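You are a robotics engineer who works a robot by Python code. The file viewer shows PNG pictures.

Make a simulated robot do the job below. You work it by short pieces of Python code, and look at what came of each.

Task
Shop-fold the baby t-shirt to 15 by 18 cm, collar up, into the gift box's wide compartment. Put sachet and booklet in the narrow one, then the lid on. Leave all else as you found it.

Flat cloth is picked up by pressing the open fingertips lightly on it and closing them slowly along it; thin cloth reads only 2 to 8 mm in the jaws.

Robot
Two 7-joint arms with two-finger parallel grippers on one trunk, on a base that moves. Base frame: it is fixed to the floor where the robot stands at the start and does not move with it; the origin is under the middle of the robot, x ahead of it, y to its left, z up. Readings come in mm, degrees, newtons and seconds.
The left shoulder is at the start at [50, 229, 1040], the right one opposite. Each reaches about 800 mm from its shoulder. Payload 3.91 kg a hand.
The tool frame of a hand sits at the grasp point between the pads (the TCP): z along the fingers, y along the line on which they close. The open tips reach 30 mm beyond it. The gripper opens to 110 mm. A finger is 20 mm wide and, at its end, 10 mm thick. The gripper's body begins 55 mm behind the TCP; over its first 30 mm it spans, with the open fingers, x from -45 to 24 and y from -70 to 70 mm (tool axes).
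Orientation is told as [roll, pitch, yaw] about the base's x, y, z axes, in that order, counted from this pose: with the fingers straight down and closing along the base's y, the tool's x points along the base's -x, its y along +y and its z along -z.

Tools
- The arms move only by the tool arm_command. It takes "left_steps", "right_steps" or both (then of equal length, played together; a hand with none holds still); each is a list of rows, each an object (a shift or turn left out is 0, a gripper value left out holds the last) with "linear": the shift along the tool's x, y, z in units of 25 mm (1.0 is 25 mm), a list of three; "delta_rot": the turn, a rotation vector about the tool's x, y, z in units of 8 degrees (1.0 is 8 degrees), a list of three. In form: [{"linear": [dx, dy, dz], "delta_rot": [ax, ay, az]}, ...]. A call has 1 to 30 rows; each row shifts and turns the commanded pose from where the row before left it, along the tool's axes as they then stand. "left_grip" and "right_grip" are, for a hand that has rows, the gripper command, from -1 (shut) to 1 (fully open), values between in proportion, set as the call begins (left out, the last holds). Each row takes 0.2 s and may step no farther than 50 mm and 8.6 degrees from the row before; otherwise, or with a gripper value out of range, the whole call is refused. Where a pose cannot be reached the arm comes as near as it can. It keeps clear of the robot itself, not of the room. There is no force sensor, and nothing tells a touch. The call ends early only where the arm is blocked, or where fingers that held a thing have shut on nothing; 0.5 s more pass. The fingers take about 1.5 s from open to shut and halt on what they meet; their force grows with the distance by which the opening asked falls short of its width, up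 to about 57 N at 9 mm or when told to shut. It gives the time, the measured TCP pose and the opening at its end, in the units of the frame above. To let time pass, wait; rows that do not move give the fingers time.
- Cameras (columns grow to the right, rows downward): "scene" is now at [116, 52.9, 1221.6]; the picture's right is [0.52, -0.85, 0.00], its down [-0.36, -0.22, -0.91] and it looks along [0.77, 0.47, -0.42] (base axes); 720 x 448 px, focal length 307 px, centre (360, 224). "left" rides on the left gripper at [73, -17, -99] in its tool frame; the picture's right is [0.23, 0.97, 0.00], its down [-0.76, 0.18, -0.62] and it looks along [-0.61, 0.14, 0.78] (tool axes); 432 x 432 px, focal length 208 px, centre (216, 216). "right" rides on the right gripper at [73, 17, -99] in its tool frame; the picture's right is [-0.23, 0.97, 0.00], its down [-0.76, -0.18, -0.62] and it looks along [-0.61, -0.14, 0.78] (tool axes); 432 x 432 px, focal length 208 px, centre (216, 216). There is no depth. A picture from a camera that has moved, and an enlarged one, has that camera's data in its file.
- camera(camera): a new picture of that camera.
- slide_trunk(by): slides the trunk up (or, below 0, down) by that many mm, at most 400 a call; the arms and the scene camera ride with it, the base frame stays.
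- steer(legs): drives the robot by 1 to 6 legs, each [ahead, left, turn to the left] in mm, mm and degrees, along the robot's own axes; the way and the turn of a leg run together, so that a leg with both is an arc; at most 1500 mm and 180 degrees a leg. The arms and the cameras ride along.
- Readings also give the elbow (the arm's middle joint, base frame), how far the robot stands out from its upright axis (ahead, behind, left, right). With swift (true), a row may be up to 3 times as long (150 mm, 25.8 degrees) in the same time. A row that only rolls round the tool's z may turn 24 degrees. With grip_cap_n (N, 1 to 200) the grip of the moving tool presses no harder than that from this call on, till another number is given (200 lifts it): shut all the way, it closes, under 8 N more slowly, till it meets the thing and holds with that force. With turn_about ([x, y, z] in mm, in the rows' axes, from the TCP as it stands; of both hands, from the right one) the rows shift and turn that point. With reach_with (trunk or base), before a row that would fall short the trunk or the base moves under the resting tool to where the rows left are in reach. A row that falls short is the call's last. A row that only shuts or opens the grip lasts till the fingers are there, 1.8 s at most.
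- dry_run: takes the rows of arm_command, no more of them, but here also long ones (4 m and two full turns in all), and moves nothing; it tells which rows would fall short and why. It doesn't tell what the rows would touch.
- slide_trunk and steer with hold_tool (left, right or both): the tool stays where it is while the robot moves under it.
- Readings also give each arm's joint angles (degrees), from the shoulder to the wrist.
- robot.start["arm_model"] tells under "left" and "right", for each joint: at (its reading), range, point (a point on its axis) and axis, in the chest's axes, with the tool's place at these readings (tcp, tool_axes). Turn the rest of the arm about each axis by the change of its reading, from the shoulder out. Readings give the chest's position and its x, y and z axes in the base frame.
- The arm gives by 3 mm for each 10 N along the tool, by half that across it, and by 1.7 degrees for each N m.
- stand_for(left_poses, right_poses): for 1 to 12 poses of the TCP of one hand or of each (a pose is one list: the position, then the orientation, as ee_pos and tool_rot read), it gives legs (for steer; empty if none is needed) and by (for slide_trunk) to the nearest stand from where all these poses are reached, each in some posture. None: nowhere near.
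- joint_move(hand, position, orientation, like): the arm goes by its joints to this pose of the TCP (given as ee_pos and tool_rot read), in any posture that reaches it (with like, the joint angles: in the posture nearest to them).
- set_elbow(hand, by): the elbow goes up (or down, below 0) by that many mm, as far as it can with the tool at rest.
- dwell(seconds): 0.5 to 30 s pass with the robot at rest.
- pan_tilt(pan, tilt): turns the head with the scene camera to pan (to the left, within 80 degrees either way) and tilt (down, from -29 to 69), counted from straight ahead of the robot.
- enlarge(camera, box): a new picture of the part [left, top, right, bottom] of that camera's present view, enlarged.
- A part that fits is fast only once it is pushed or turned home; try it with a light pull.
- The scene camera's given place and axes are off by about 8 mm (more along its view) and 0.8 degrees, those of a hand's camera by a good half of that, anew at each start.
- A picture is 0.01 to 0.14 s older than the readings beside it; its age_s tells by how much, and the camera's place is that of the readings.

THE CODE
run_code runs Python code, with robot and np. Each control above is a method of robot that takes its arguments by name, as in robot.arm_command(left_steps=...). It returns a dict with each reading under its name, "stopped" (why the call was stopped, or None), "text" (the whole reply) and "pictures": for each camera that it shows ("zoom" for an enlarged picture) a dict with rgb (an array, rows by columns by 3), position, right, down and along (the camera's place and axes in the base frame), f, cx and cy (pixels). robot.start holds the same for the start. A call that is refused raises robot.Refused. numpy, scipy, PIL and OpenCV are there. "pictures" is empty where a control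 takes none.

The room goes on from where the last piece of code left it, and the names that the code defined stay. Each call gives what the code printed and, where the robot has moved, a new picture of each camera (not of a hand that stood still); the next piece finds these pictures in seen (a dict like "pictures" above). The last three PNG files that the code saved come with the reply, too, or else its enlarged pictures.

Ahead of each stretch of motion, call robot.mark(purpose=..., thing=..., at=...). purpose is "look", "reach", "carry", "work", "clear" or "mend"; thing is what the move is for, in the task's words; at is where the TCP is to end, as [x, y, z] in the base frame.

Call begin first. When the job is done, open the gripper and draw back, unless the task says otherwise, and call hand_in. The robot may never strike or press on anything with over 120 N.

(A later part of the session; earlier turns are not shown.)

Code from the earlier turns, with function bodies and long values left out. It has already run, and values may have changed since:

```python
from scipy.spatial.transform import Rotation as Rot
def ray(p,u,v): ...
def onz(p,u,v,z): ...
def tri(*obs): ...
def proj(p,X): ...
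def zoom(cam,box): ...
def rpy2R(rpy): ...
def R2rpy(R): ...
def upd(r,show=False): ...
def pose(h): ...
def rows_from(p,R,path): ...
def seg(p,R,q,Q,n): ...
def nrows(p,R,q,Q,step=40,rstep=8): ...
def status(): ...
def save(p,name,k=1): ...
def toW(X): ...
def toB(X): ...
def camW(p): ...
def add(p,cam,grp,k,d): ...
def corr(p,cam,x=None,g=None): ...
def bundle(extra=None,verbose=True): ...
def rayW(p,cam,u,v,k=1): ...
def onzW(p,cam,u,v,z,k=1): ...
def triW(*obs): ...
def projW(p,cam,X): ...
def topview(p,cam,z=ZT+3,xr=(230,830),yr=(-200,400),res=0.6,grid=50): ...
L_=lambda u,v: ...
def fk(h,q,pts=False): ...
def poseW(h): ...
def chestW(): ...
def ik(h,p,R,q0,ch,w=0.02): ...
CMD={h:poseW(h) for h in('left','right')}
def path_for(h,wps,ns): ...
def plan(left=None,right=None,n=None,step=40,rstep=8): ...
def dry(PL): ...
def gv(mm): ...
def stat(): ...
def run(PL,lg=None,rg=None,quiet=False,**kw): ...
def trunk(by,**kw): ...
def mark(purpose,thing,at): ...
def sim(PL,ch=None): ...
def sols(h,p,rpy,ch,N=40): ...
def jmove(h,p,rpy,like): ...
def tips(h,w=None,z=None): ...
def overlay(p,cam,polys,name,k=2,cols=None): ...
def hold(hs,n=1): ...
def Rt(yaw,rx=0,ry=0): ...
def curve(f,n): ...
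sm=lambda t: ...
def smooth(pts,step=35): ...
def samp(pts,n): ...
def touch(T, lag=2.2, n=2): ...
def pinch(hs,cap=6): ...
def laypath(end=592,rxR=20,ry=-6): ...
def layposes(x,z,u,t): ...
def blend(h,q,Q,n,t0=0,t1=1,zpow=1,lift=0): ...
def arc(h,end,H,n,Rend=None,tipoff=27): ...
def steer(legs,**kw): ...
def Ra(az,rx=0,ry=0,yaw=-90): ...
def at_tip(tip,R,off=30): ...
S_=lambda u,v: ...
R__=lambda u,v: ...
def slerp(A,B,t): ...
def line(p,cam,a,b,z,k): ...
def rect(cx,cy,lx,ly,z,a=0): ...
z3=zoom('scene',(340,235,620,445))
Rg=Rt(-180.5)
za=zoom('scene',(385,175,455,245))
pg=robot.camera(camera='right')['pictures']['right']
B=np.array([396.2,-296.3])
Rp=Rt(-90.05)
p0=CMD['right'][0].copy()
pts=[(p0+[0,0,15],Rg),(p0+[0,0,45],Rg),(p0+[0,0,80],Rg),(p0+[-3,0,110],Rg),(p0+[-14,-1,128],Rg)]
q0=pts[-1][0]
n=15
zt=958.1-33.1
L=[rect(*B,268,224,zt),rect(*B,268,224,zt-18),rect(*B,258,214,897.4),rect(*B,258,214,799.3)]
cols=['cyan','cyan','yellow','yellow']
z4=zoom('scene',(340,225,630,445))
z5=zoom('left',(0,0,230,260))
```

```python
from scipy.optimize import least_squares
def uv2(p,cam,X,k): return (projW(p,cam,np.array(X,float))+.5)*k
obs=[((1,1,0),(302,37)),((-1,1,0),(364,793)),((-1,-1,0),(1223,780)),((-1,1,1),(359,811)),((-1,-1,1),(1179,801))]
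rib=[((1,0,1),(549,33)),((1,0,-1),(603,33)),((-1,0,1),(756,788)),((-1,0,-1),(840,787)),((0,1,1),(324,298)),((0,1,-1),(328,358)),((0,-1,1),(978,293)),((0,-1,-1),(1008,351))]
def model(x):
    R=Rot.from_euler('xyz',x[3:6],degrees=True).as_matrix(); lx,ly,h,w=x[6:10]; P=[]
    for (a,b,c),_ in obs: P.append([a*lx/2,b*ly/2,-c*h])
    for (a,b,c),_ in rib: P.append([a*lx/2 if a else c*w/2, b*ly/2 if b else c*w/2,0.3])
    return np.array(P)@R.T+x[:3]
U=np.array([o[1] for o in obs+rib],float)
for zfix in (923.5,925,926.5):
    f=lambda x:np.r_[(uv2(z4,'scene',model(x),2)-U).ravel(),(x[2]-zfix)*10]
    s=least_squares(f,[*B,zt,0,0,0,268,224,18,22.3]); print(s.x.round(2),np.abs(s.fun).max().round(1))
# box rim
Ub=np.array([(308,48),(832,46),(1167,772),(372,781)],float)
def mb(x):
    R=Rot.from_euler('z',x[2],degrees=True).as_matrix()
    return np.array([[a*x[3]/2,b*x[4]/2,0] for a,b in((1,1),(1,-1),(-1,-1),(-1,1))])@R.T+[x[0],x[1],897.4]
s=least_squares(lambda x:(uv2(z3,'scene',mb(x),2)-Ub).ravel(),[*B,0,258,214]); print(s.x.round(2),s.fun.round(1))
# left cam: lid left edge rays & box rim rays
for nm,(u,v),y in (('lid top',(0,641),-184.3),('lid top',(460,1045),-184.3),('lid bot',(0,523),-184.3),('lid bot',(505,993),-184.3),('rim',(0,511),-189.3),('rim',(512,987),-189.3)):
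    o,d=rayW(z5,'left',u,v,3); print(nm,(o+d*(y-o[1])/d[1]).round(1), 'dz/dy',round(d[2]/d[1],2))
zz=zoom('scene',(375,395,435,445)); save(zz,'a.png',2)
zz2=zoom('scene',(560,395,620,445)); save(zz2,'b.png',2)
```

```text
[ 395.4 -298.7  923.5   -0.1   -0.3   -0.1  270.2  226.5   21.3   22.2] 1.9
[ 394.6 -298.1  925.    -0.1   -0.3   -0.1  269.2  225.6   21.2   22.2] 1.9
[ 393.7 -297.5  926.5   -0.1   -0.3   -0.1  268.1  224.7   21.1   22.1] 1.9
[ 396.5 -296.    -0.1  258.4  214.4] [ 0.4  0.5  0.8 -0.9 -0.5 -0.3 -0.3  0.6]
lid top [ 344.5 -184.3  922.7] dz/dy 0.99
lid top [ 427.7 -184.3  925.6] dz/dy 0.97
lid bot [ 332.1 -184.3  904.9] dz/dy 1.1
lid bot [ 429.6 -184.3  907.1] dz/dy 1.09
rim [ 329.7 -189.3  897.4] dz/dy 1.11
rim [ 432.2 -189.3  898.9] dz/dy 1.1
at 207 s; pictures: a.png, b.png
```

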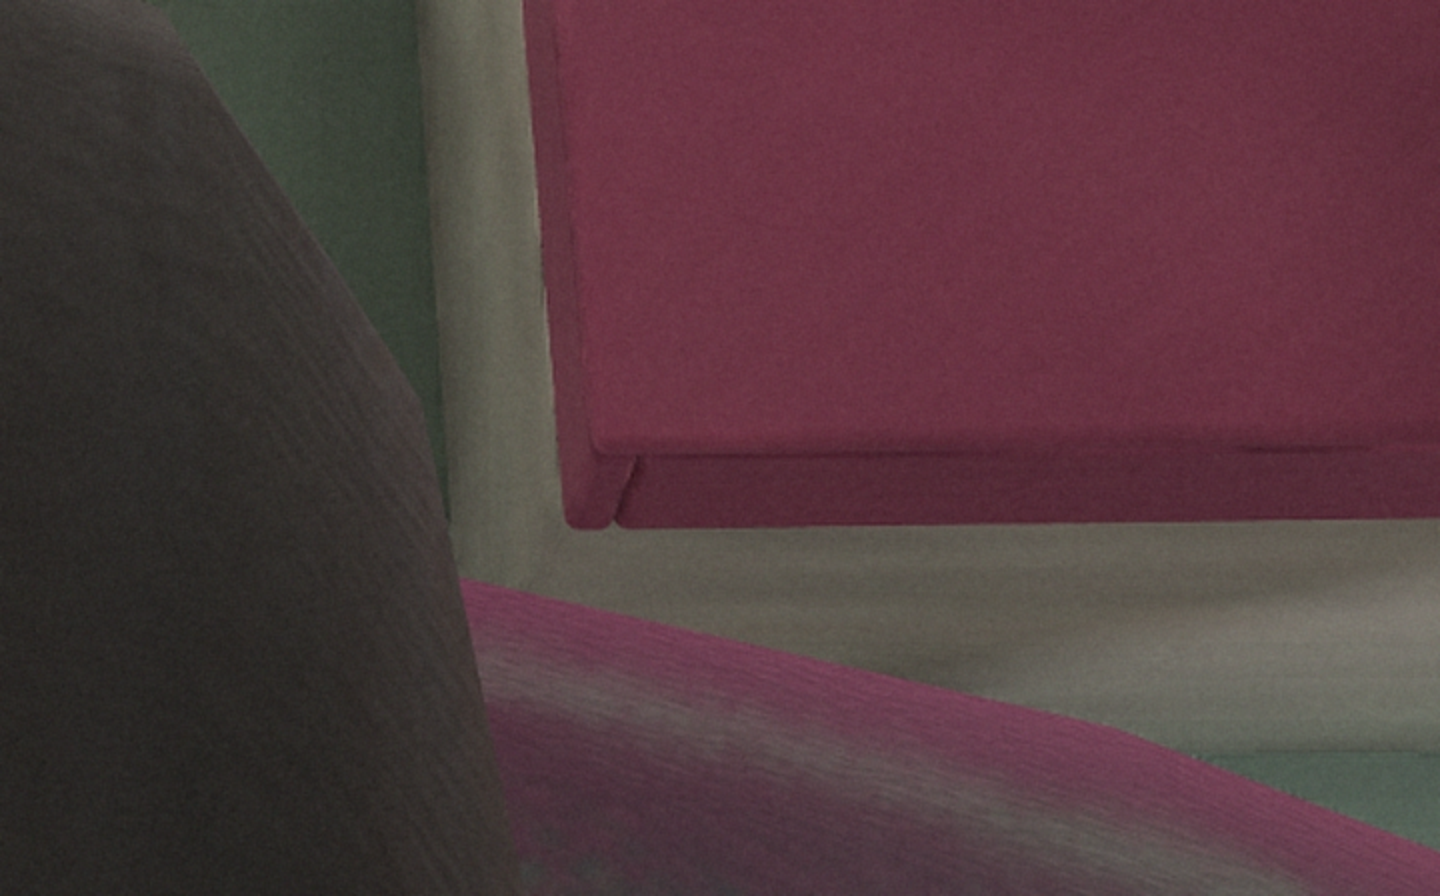

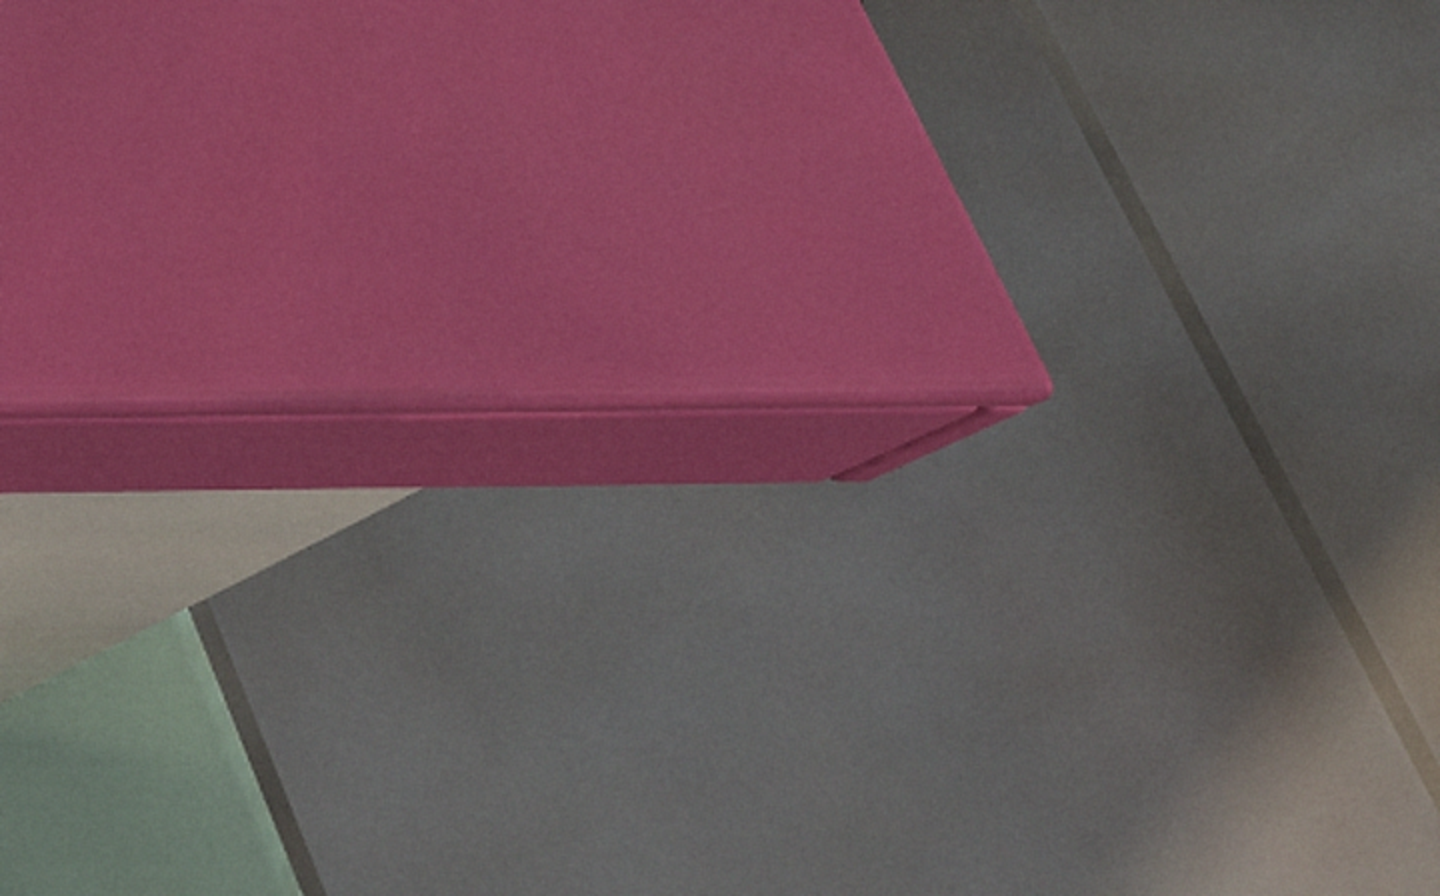

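```python
C=np.array([396.2+1.9,-296.3+1.8])
mark('carry','lid',(*C,933))
run({'right':[(np.array([*C,954.]),Rp),(np.array([*C,949.]),Rp),(np.array([*C,943.]),Rp),(np.array([*C,937.]),Rp)]})
zt=poseW('right')[0][2]-33.1
L=[rect(396.5,-296,269.2,225.6,zt),rect(396.5,-296,269.2,225.6,zt-20.5),rect(396.5,-296,258.4,214.4,799.3)]
z4=zoom('scene',(340,225,630,445)); overlay(z4,'scene',L,'a.png',cols=['cyan','cyan','yellow'])
z5=zoom('left',(0,0,230,260)); overlay(z5,'left',L,'b.png',k=2,cols=['cyan','cyan','yellow'])
```

```text
left pos [440.1 -60.  984.7] rpy [  2.4  -3.  -40. ] err [ 0.1 -0.  -0.3] w 78.5 elb [ 364.2  225.1 1245.8] j [109.5, 30.3, -108.6, 116.1, 97.7, -74.7, 42.5]
right pos [ 398.3 -294.4  937.3] rpy [  0.    0.1 -90.1] err [0.2 0.1 0.3] w 23.3 elb [ 331.6 -581.1 1189.1] j [98.7, 45.6, -106.5, 127.0, -91.3, 78.1, -9.2]
chest [  51.9 -144.5 1160.1] t 208.4
at 208 s; pictures: scene, right, a.png, b.png
```

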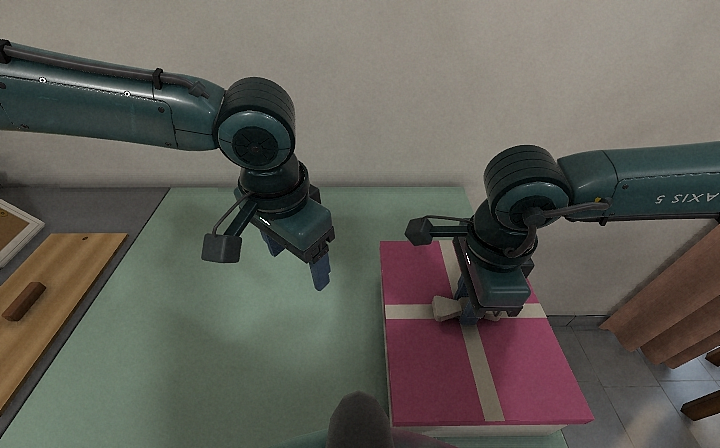

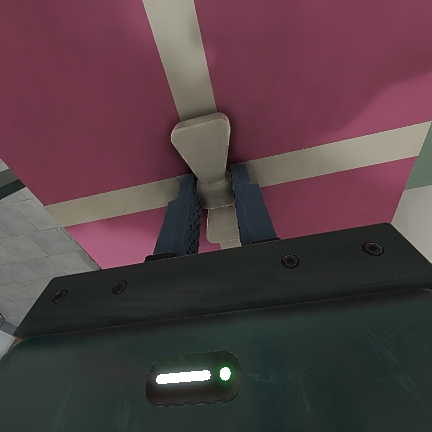

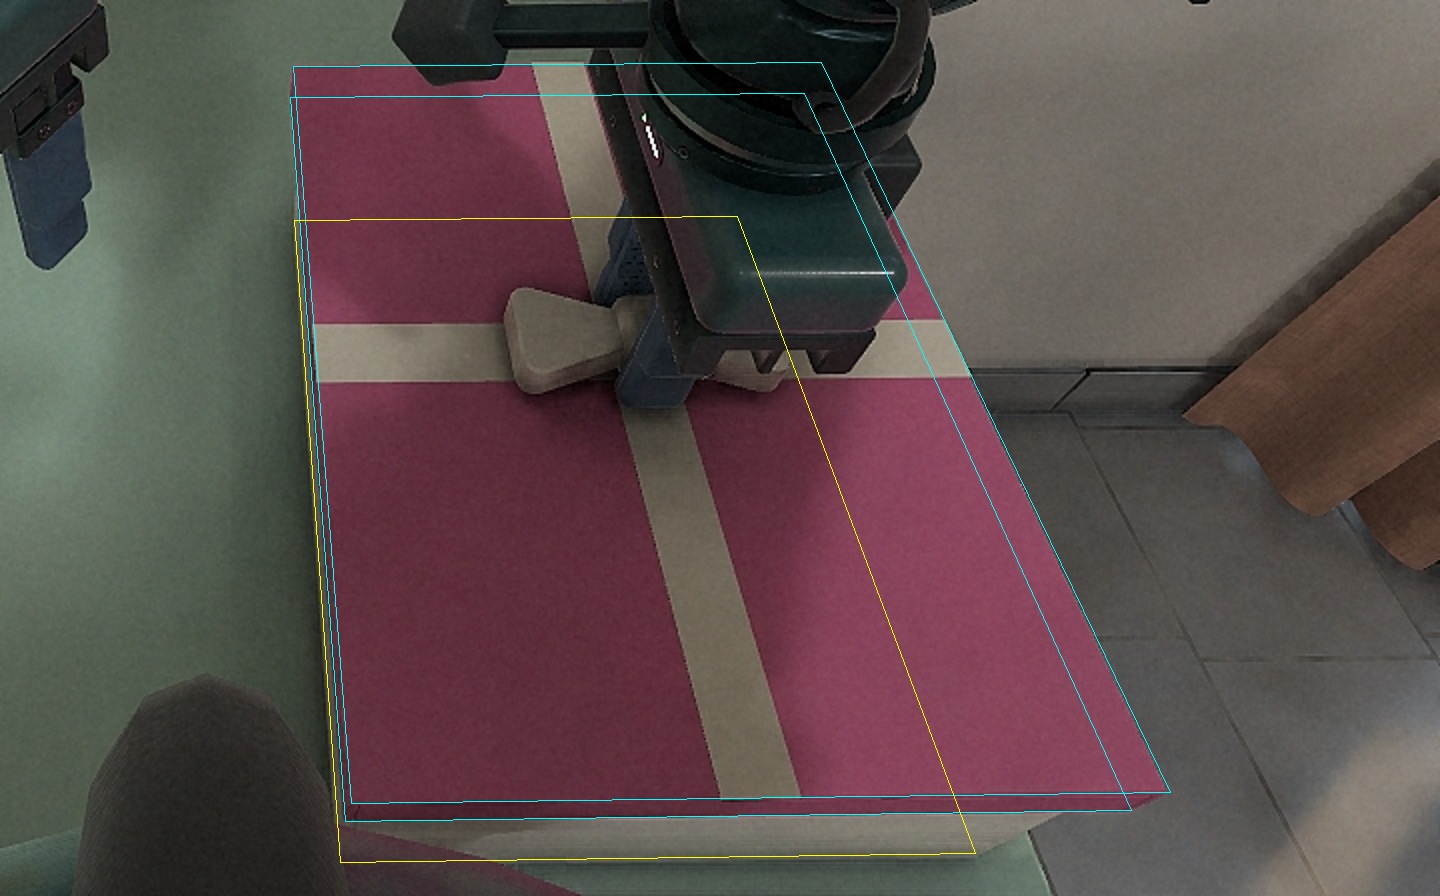

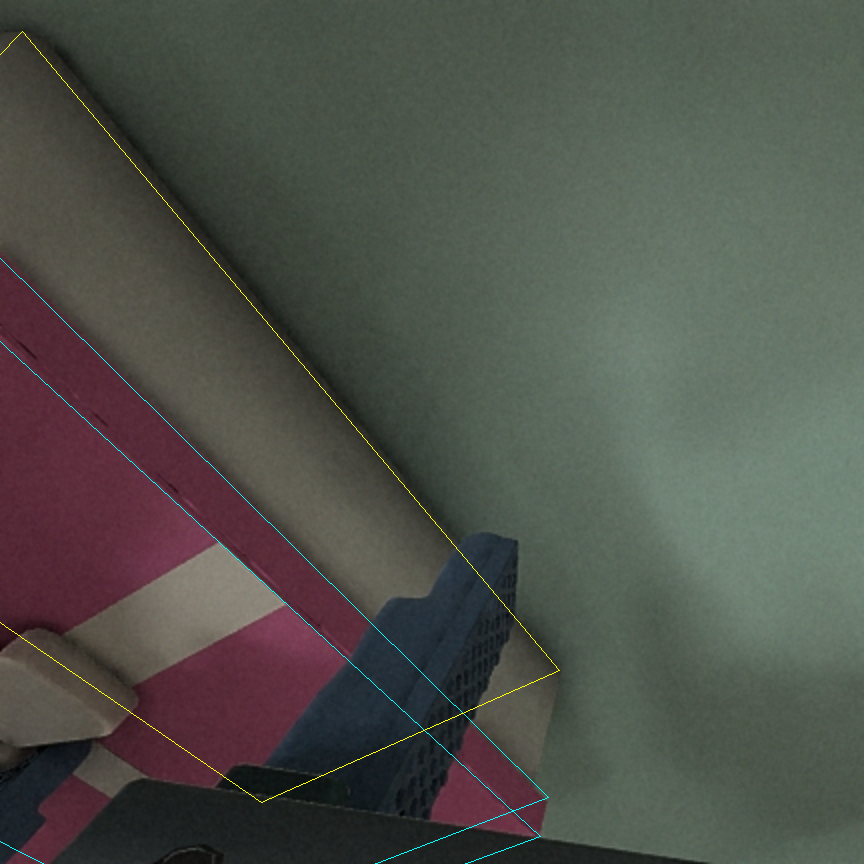

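```python
mark('work','lid',(*C,933))
run({'right':[(np.array([*C,932.5]),Rp),(np.array([*C,929.]),Rp)]})
zt=poseW('right')[0][2]-33.1; print('lid top',zt)
L=[rect(396.5,-296,269.2,225.6,zt),rect(396.5,-296,269.2,225.6,zt-20.5),rect(396.5,-296,258.4,214.4,799.3)]
z4=zoom('scene',(340,225,630,445)); overlay(z4,'scene',L,'a.png',cols=['cyan','cyan','yellow'])
```

```text
left pos [439.8 -59.9 984.9] rpy [  2.5  -3.  -40. ] err [-0.2  0.1 -0.1] w 78.5 elb [ 364.2  225.1 1245.8] j [109.4, 30.3, -108.6, 116.1, 97.7, -74.7, 42.5]
right pos [ 398.1 -294.4  932.1] rpy [ -0.1   0.1 -90.1] err [0.  0.1 3.1] w 23.3 elb [ 331.3 -581.2 1187. ] j [98.0, 45.6, -106.9, 126.8, -92.1, 77.7, -9.2]
chest [  51.4 -144.5 1160.3] t 209.0
lid top 898.9999999999999
at 209 s; pictures: scene, right, a.png
```

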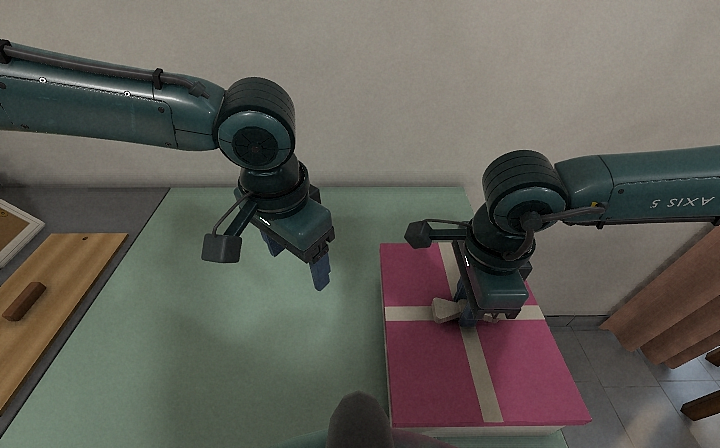

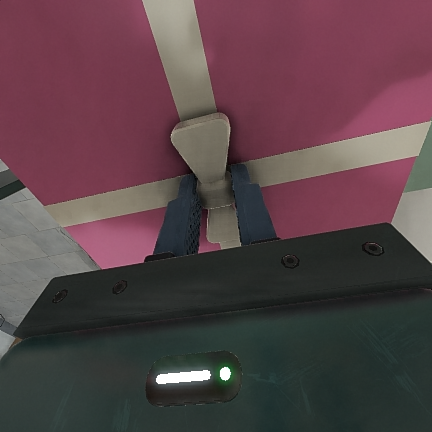

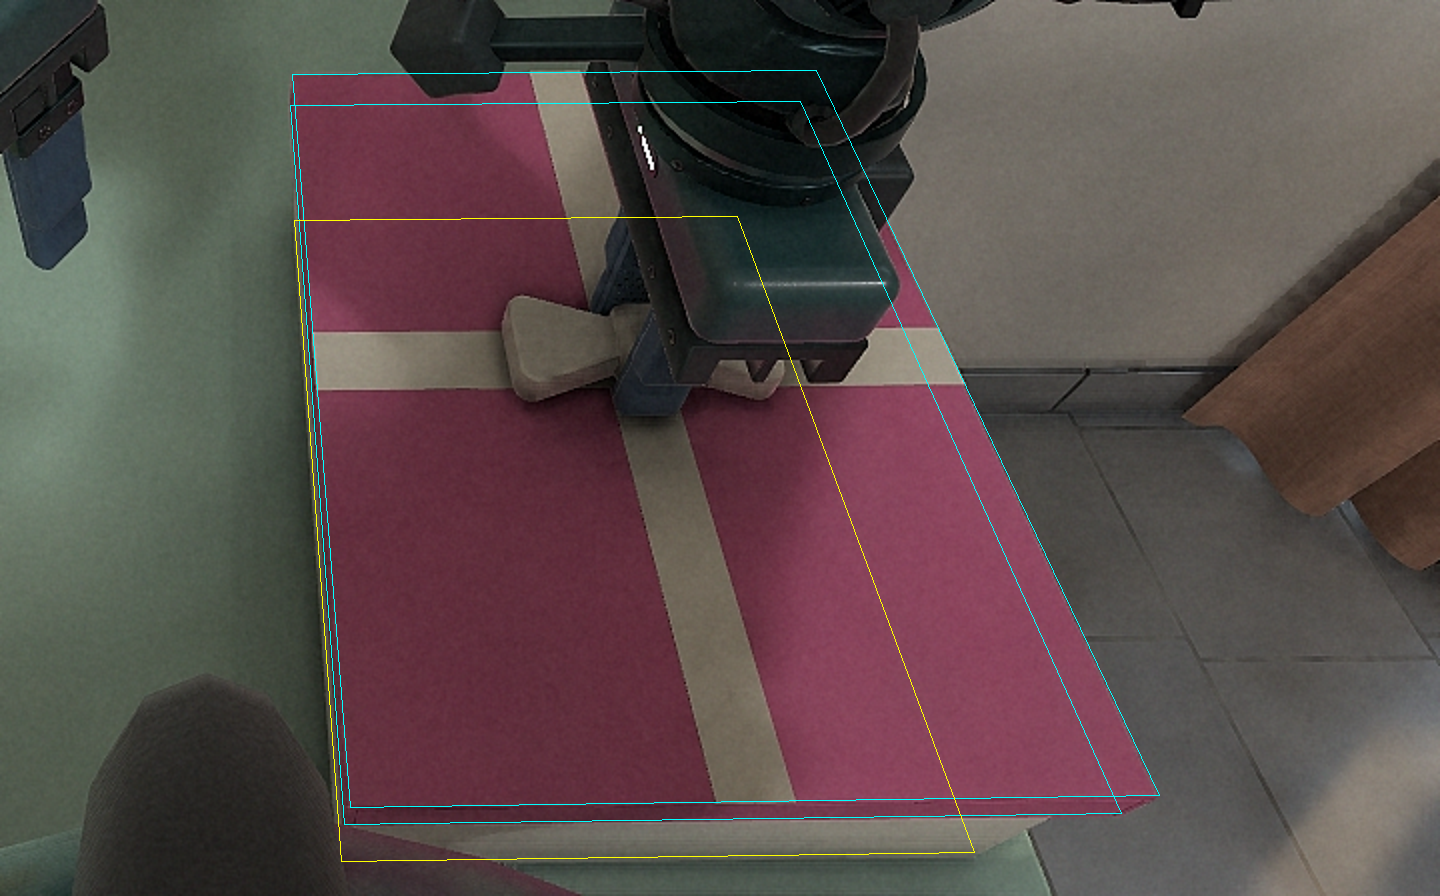

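```python
E=np.array([385,-480,1030.])
mark('clear','lid',E)
pts=[(np.array([*C,931.5]),Rp),(np.array([*C,932.]),Rp),(np.array([*C,933.]),Rp),(np.array([*C,950.]),Rp),(np.array([C[0],C[1]-5,980.]),Rp),
     (np.array([396,-325,1005.]),Rp),(np.array([393,-368,1020.]),Rp),(np.array([390,-412,1027.]),Rp),(np.array([387,-452,1030.]),Rp),(E,Rp)]
print(dry({'right':pts}))
run({'right':pts},rg=70)
L=[rect(396.5,-296,269.2,225.6,899.5),rect(396.5,-296,269.2,225.6,879),rect(396.5,-296,258.4,214.4,799.3)]
z4=zoom('scene',(340,225,630,445)); overlay(z4,'scene',L,'a.png',cols=['cyan','cyan','yellow'])
pr=robot.camera(camera='right')['pictures']['right']; overlay(pr,'right',L,'b.png',cols=['cyan','cyan','yellow'])
pl=robot.camera(camera='left')['pictures']['left']; save(pl,'c.png',2)
```

```text
every row is in reach
left pos [440.1 -59.9 984.6] rpy [  2.4  -3.  -40. ] err [ 0.1  0.1 -0.4] w 78.5 elb [ 364.2  225.1 1245.8] j [109.4, 30.3, -108.6, 116.1, 97.7, -74.7, 42.5]
right pos [ 385.4 -480.3 1030.4] rpy [ -0.1   0.1 -90.1] err [ 0.4 -0.3  0.4] w 69.6 elb [ 162.3 -677.2 1178.8] j [109.9, 82.1, -98.4, 126.8, -80.9, 97.4, -44.7]
chest [  51.9 -144.4 1160.4] t 211.6
at 212 s; pictures: scene, right, a.png, b.png, c.png
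```

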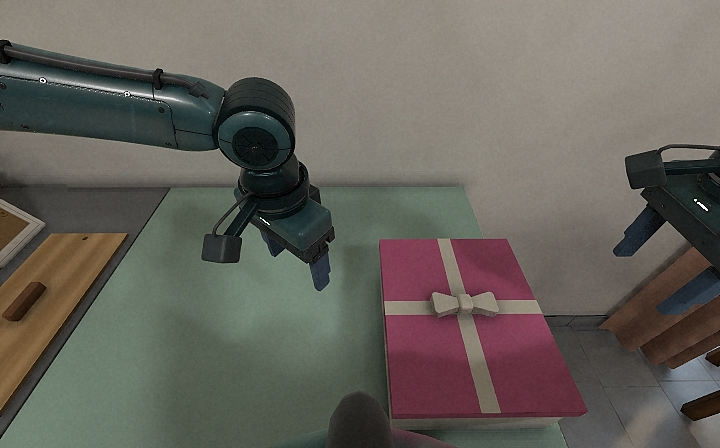

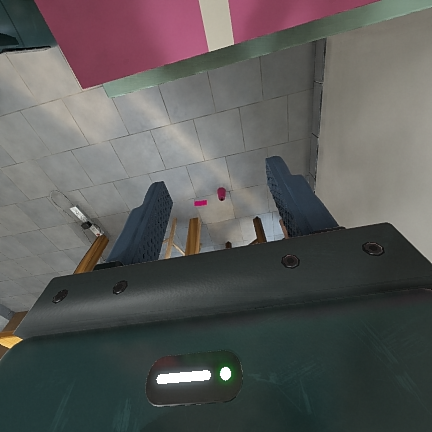

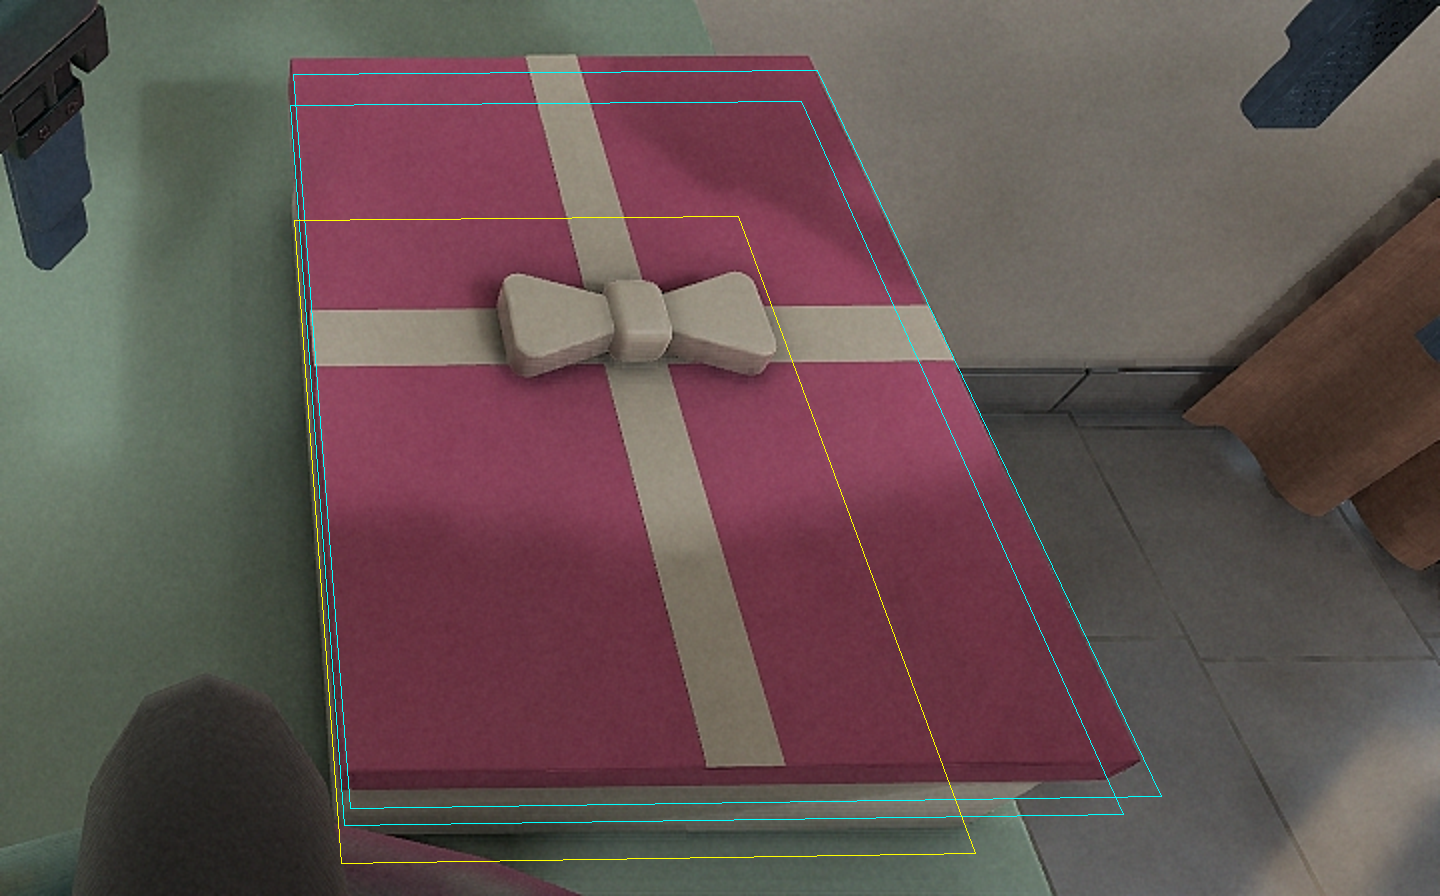

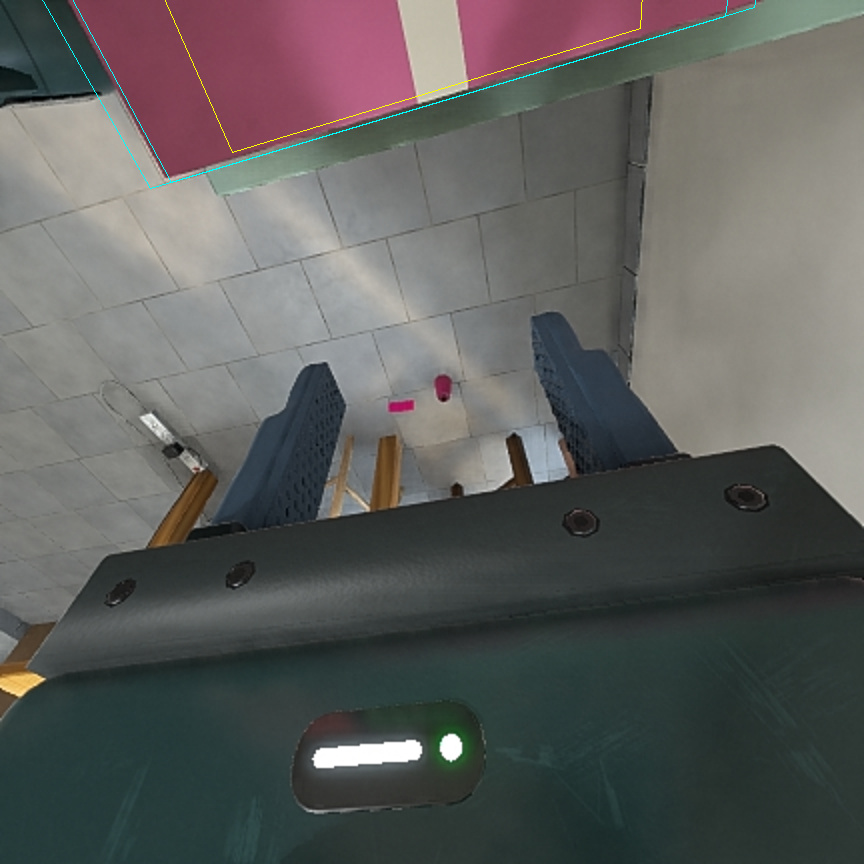

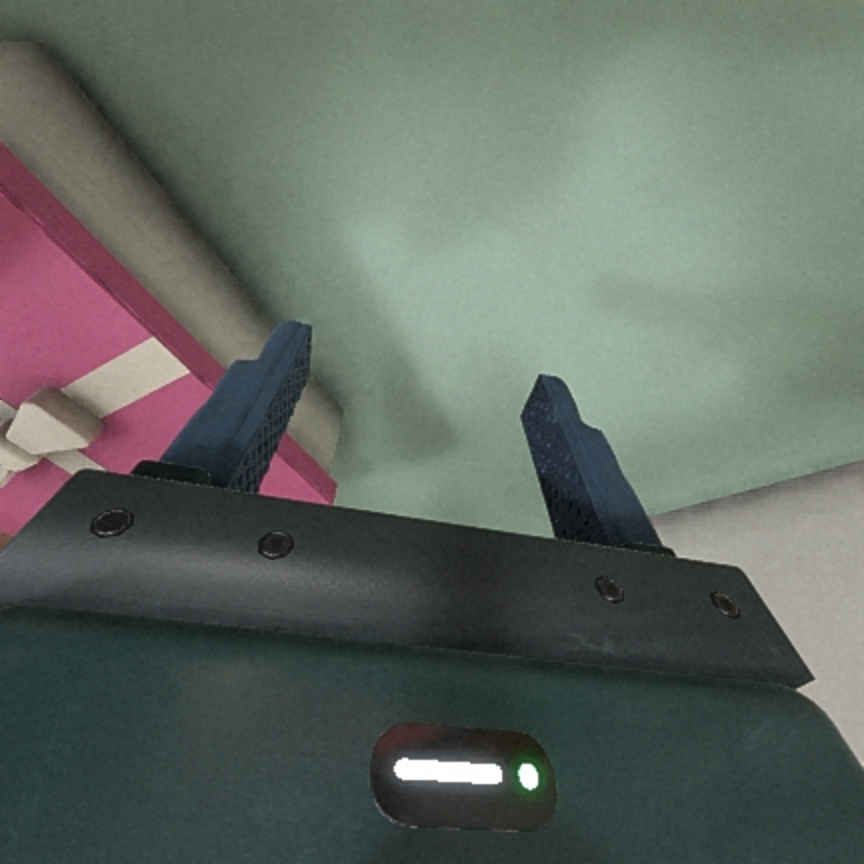

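```python
save(z4,'c.png',2)
obs=[((1,1,0),(292,59)),((1,-1,0),(810,56)),((-1,1,0),(349,772)),((-1,-1,0),(1140,761)),((-1,1,1),(345,790)),((-1,-1,1),(1104,779))]
rib=[((1,0,1),(526,56)),((1,0,-1),(577,55)),((-1,0,1),(706,767)),((-1,0,-1),(785,765)),((0,1,1),(313,310)),((0,1,-1),(317,366)),((0,-1,1),(927,305)),((0,-1,-1),(954,360))]
U=np.array([o[1] for o in obs+rib],float)
f=lambda x:np.r_[(uv2(z4,'scene',model(x),2)-U).ravel(),(x[6]-269.2)*10,(x[7]-225.6)*10]
s=least_squares(f,[*B,900,0,0,0,268,224,18,22.3]); print(s.x.round(2),np.abs(s.fun).max().round(1))
cx,cy,cz=s.x[:3]; a=s.x[5]
L=[rect(cx,cy,269.2,225.6,899.5,a),rect(cx,cy,269.2,225.6,879,a),rect(cx,cy,258.4,214.4,799.3,a)]
overlay(z4,'scene',L,'a.png',cols=['cyan','cyan','yellow'])
z5=zoom('left',(0,0,230,260)); overlay(z5,'left',L,'b.png',k=2,cols=['cyan','cyan','yellow'])
```

```text
[ 405.9 -296.3  898.5    0.2   -0.4    0.1  269.2  225.6   20.1   22.3] 2.0
at 212 s; pictures: c.png, a.png, b.png
```

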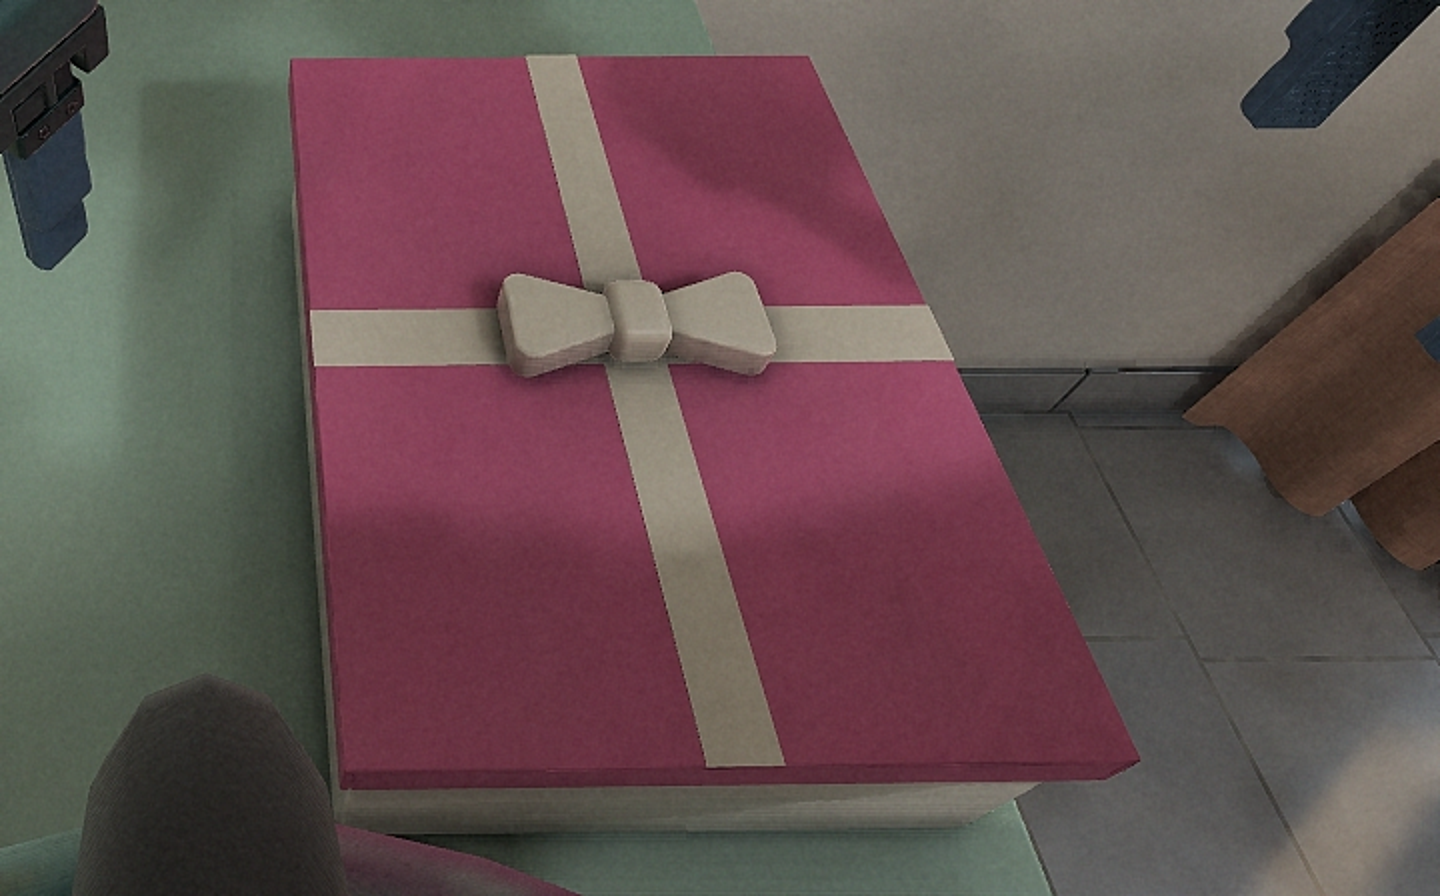

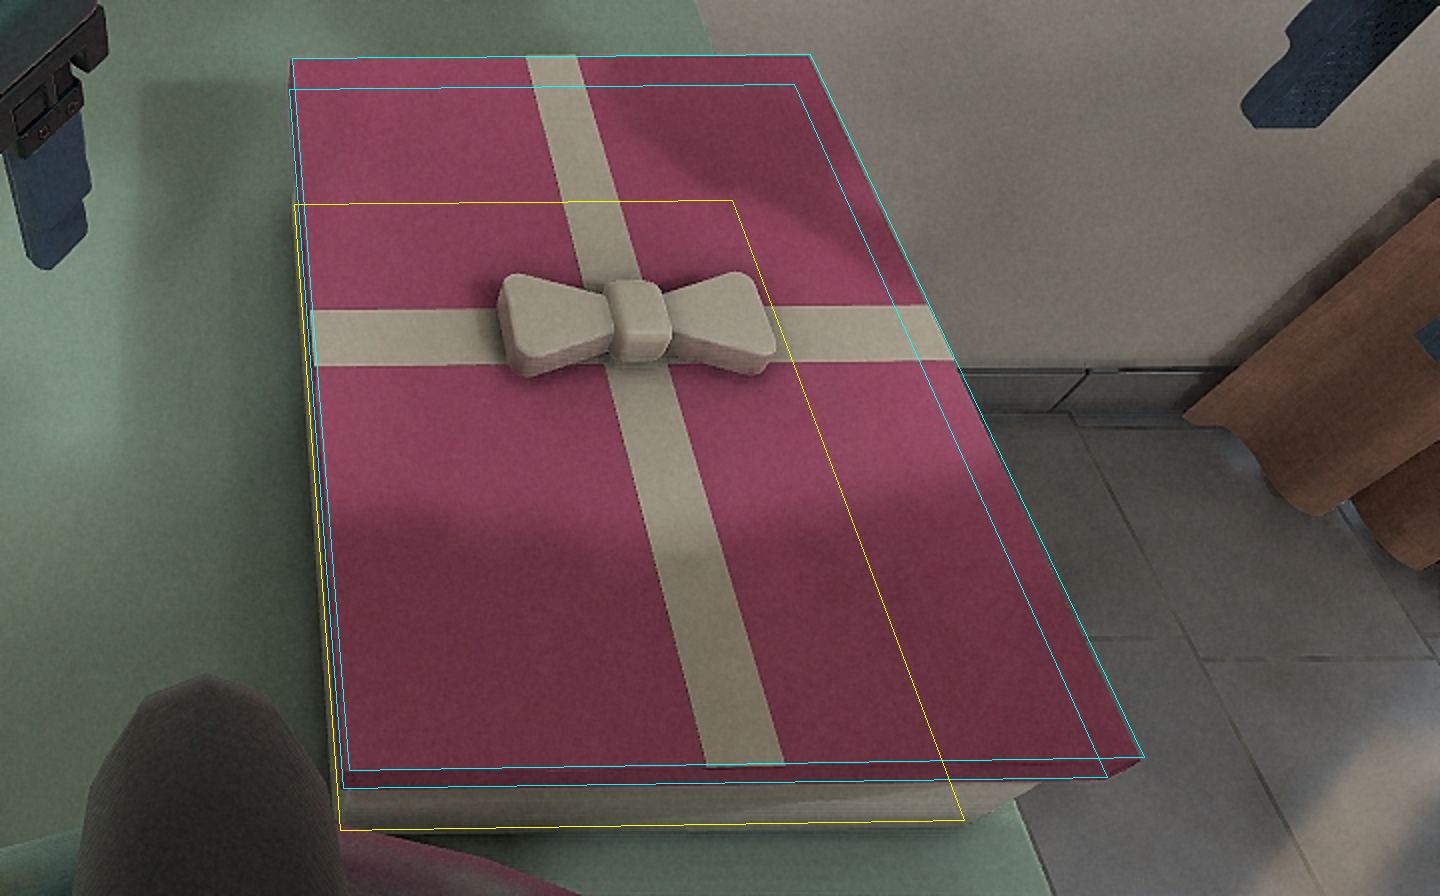

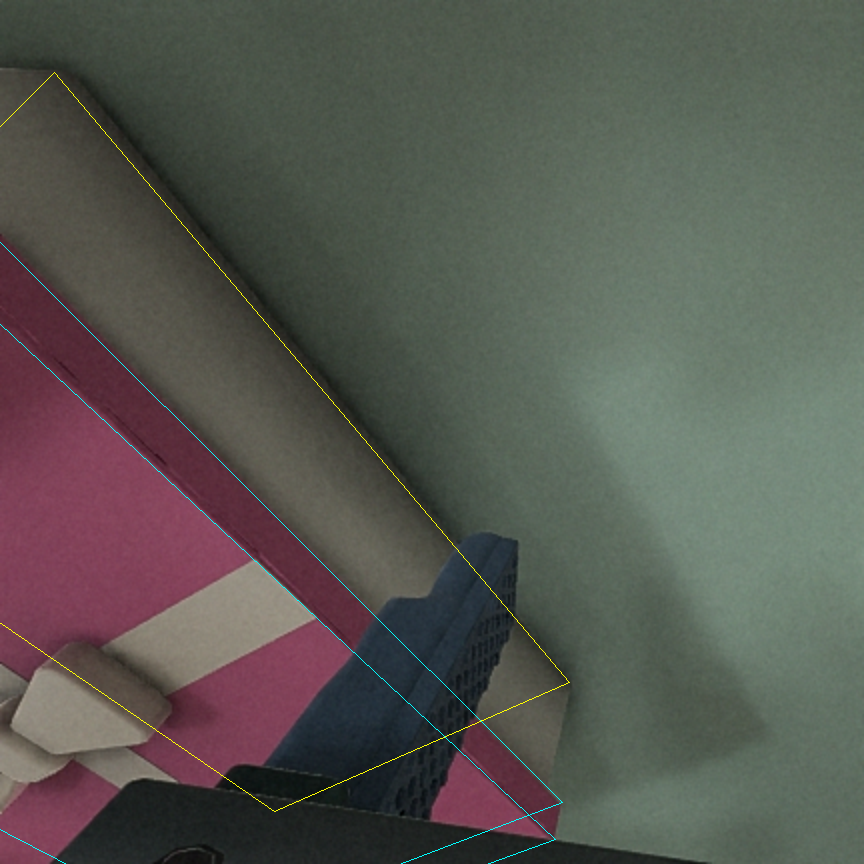

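Request:
hand_in()

```text
Handed in.
```

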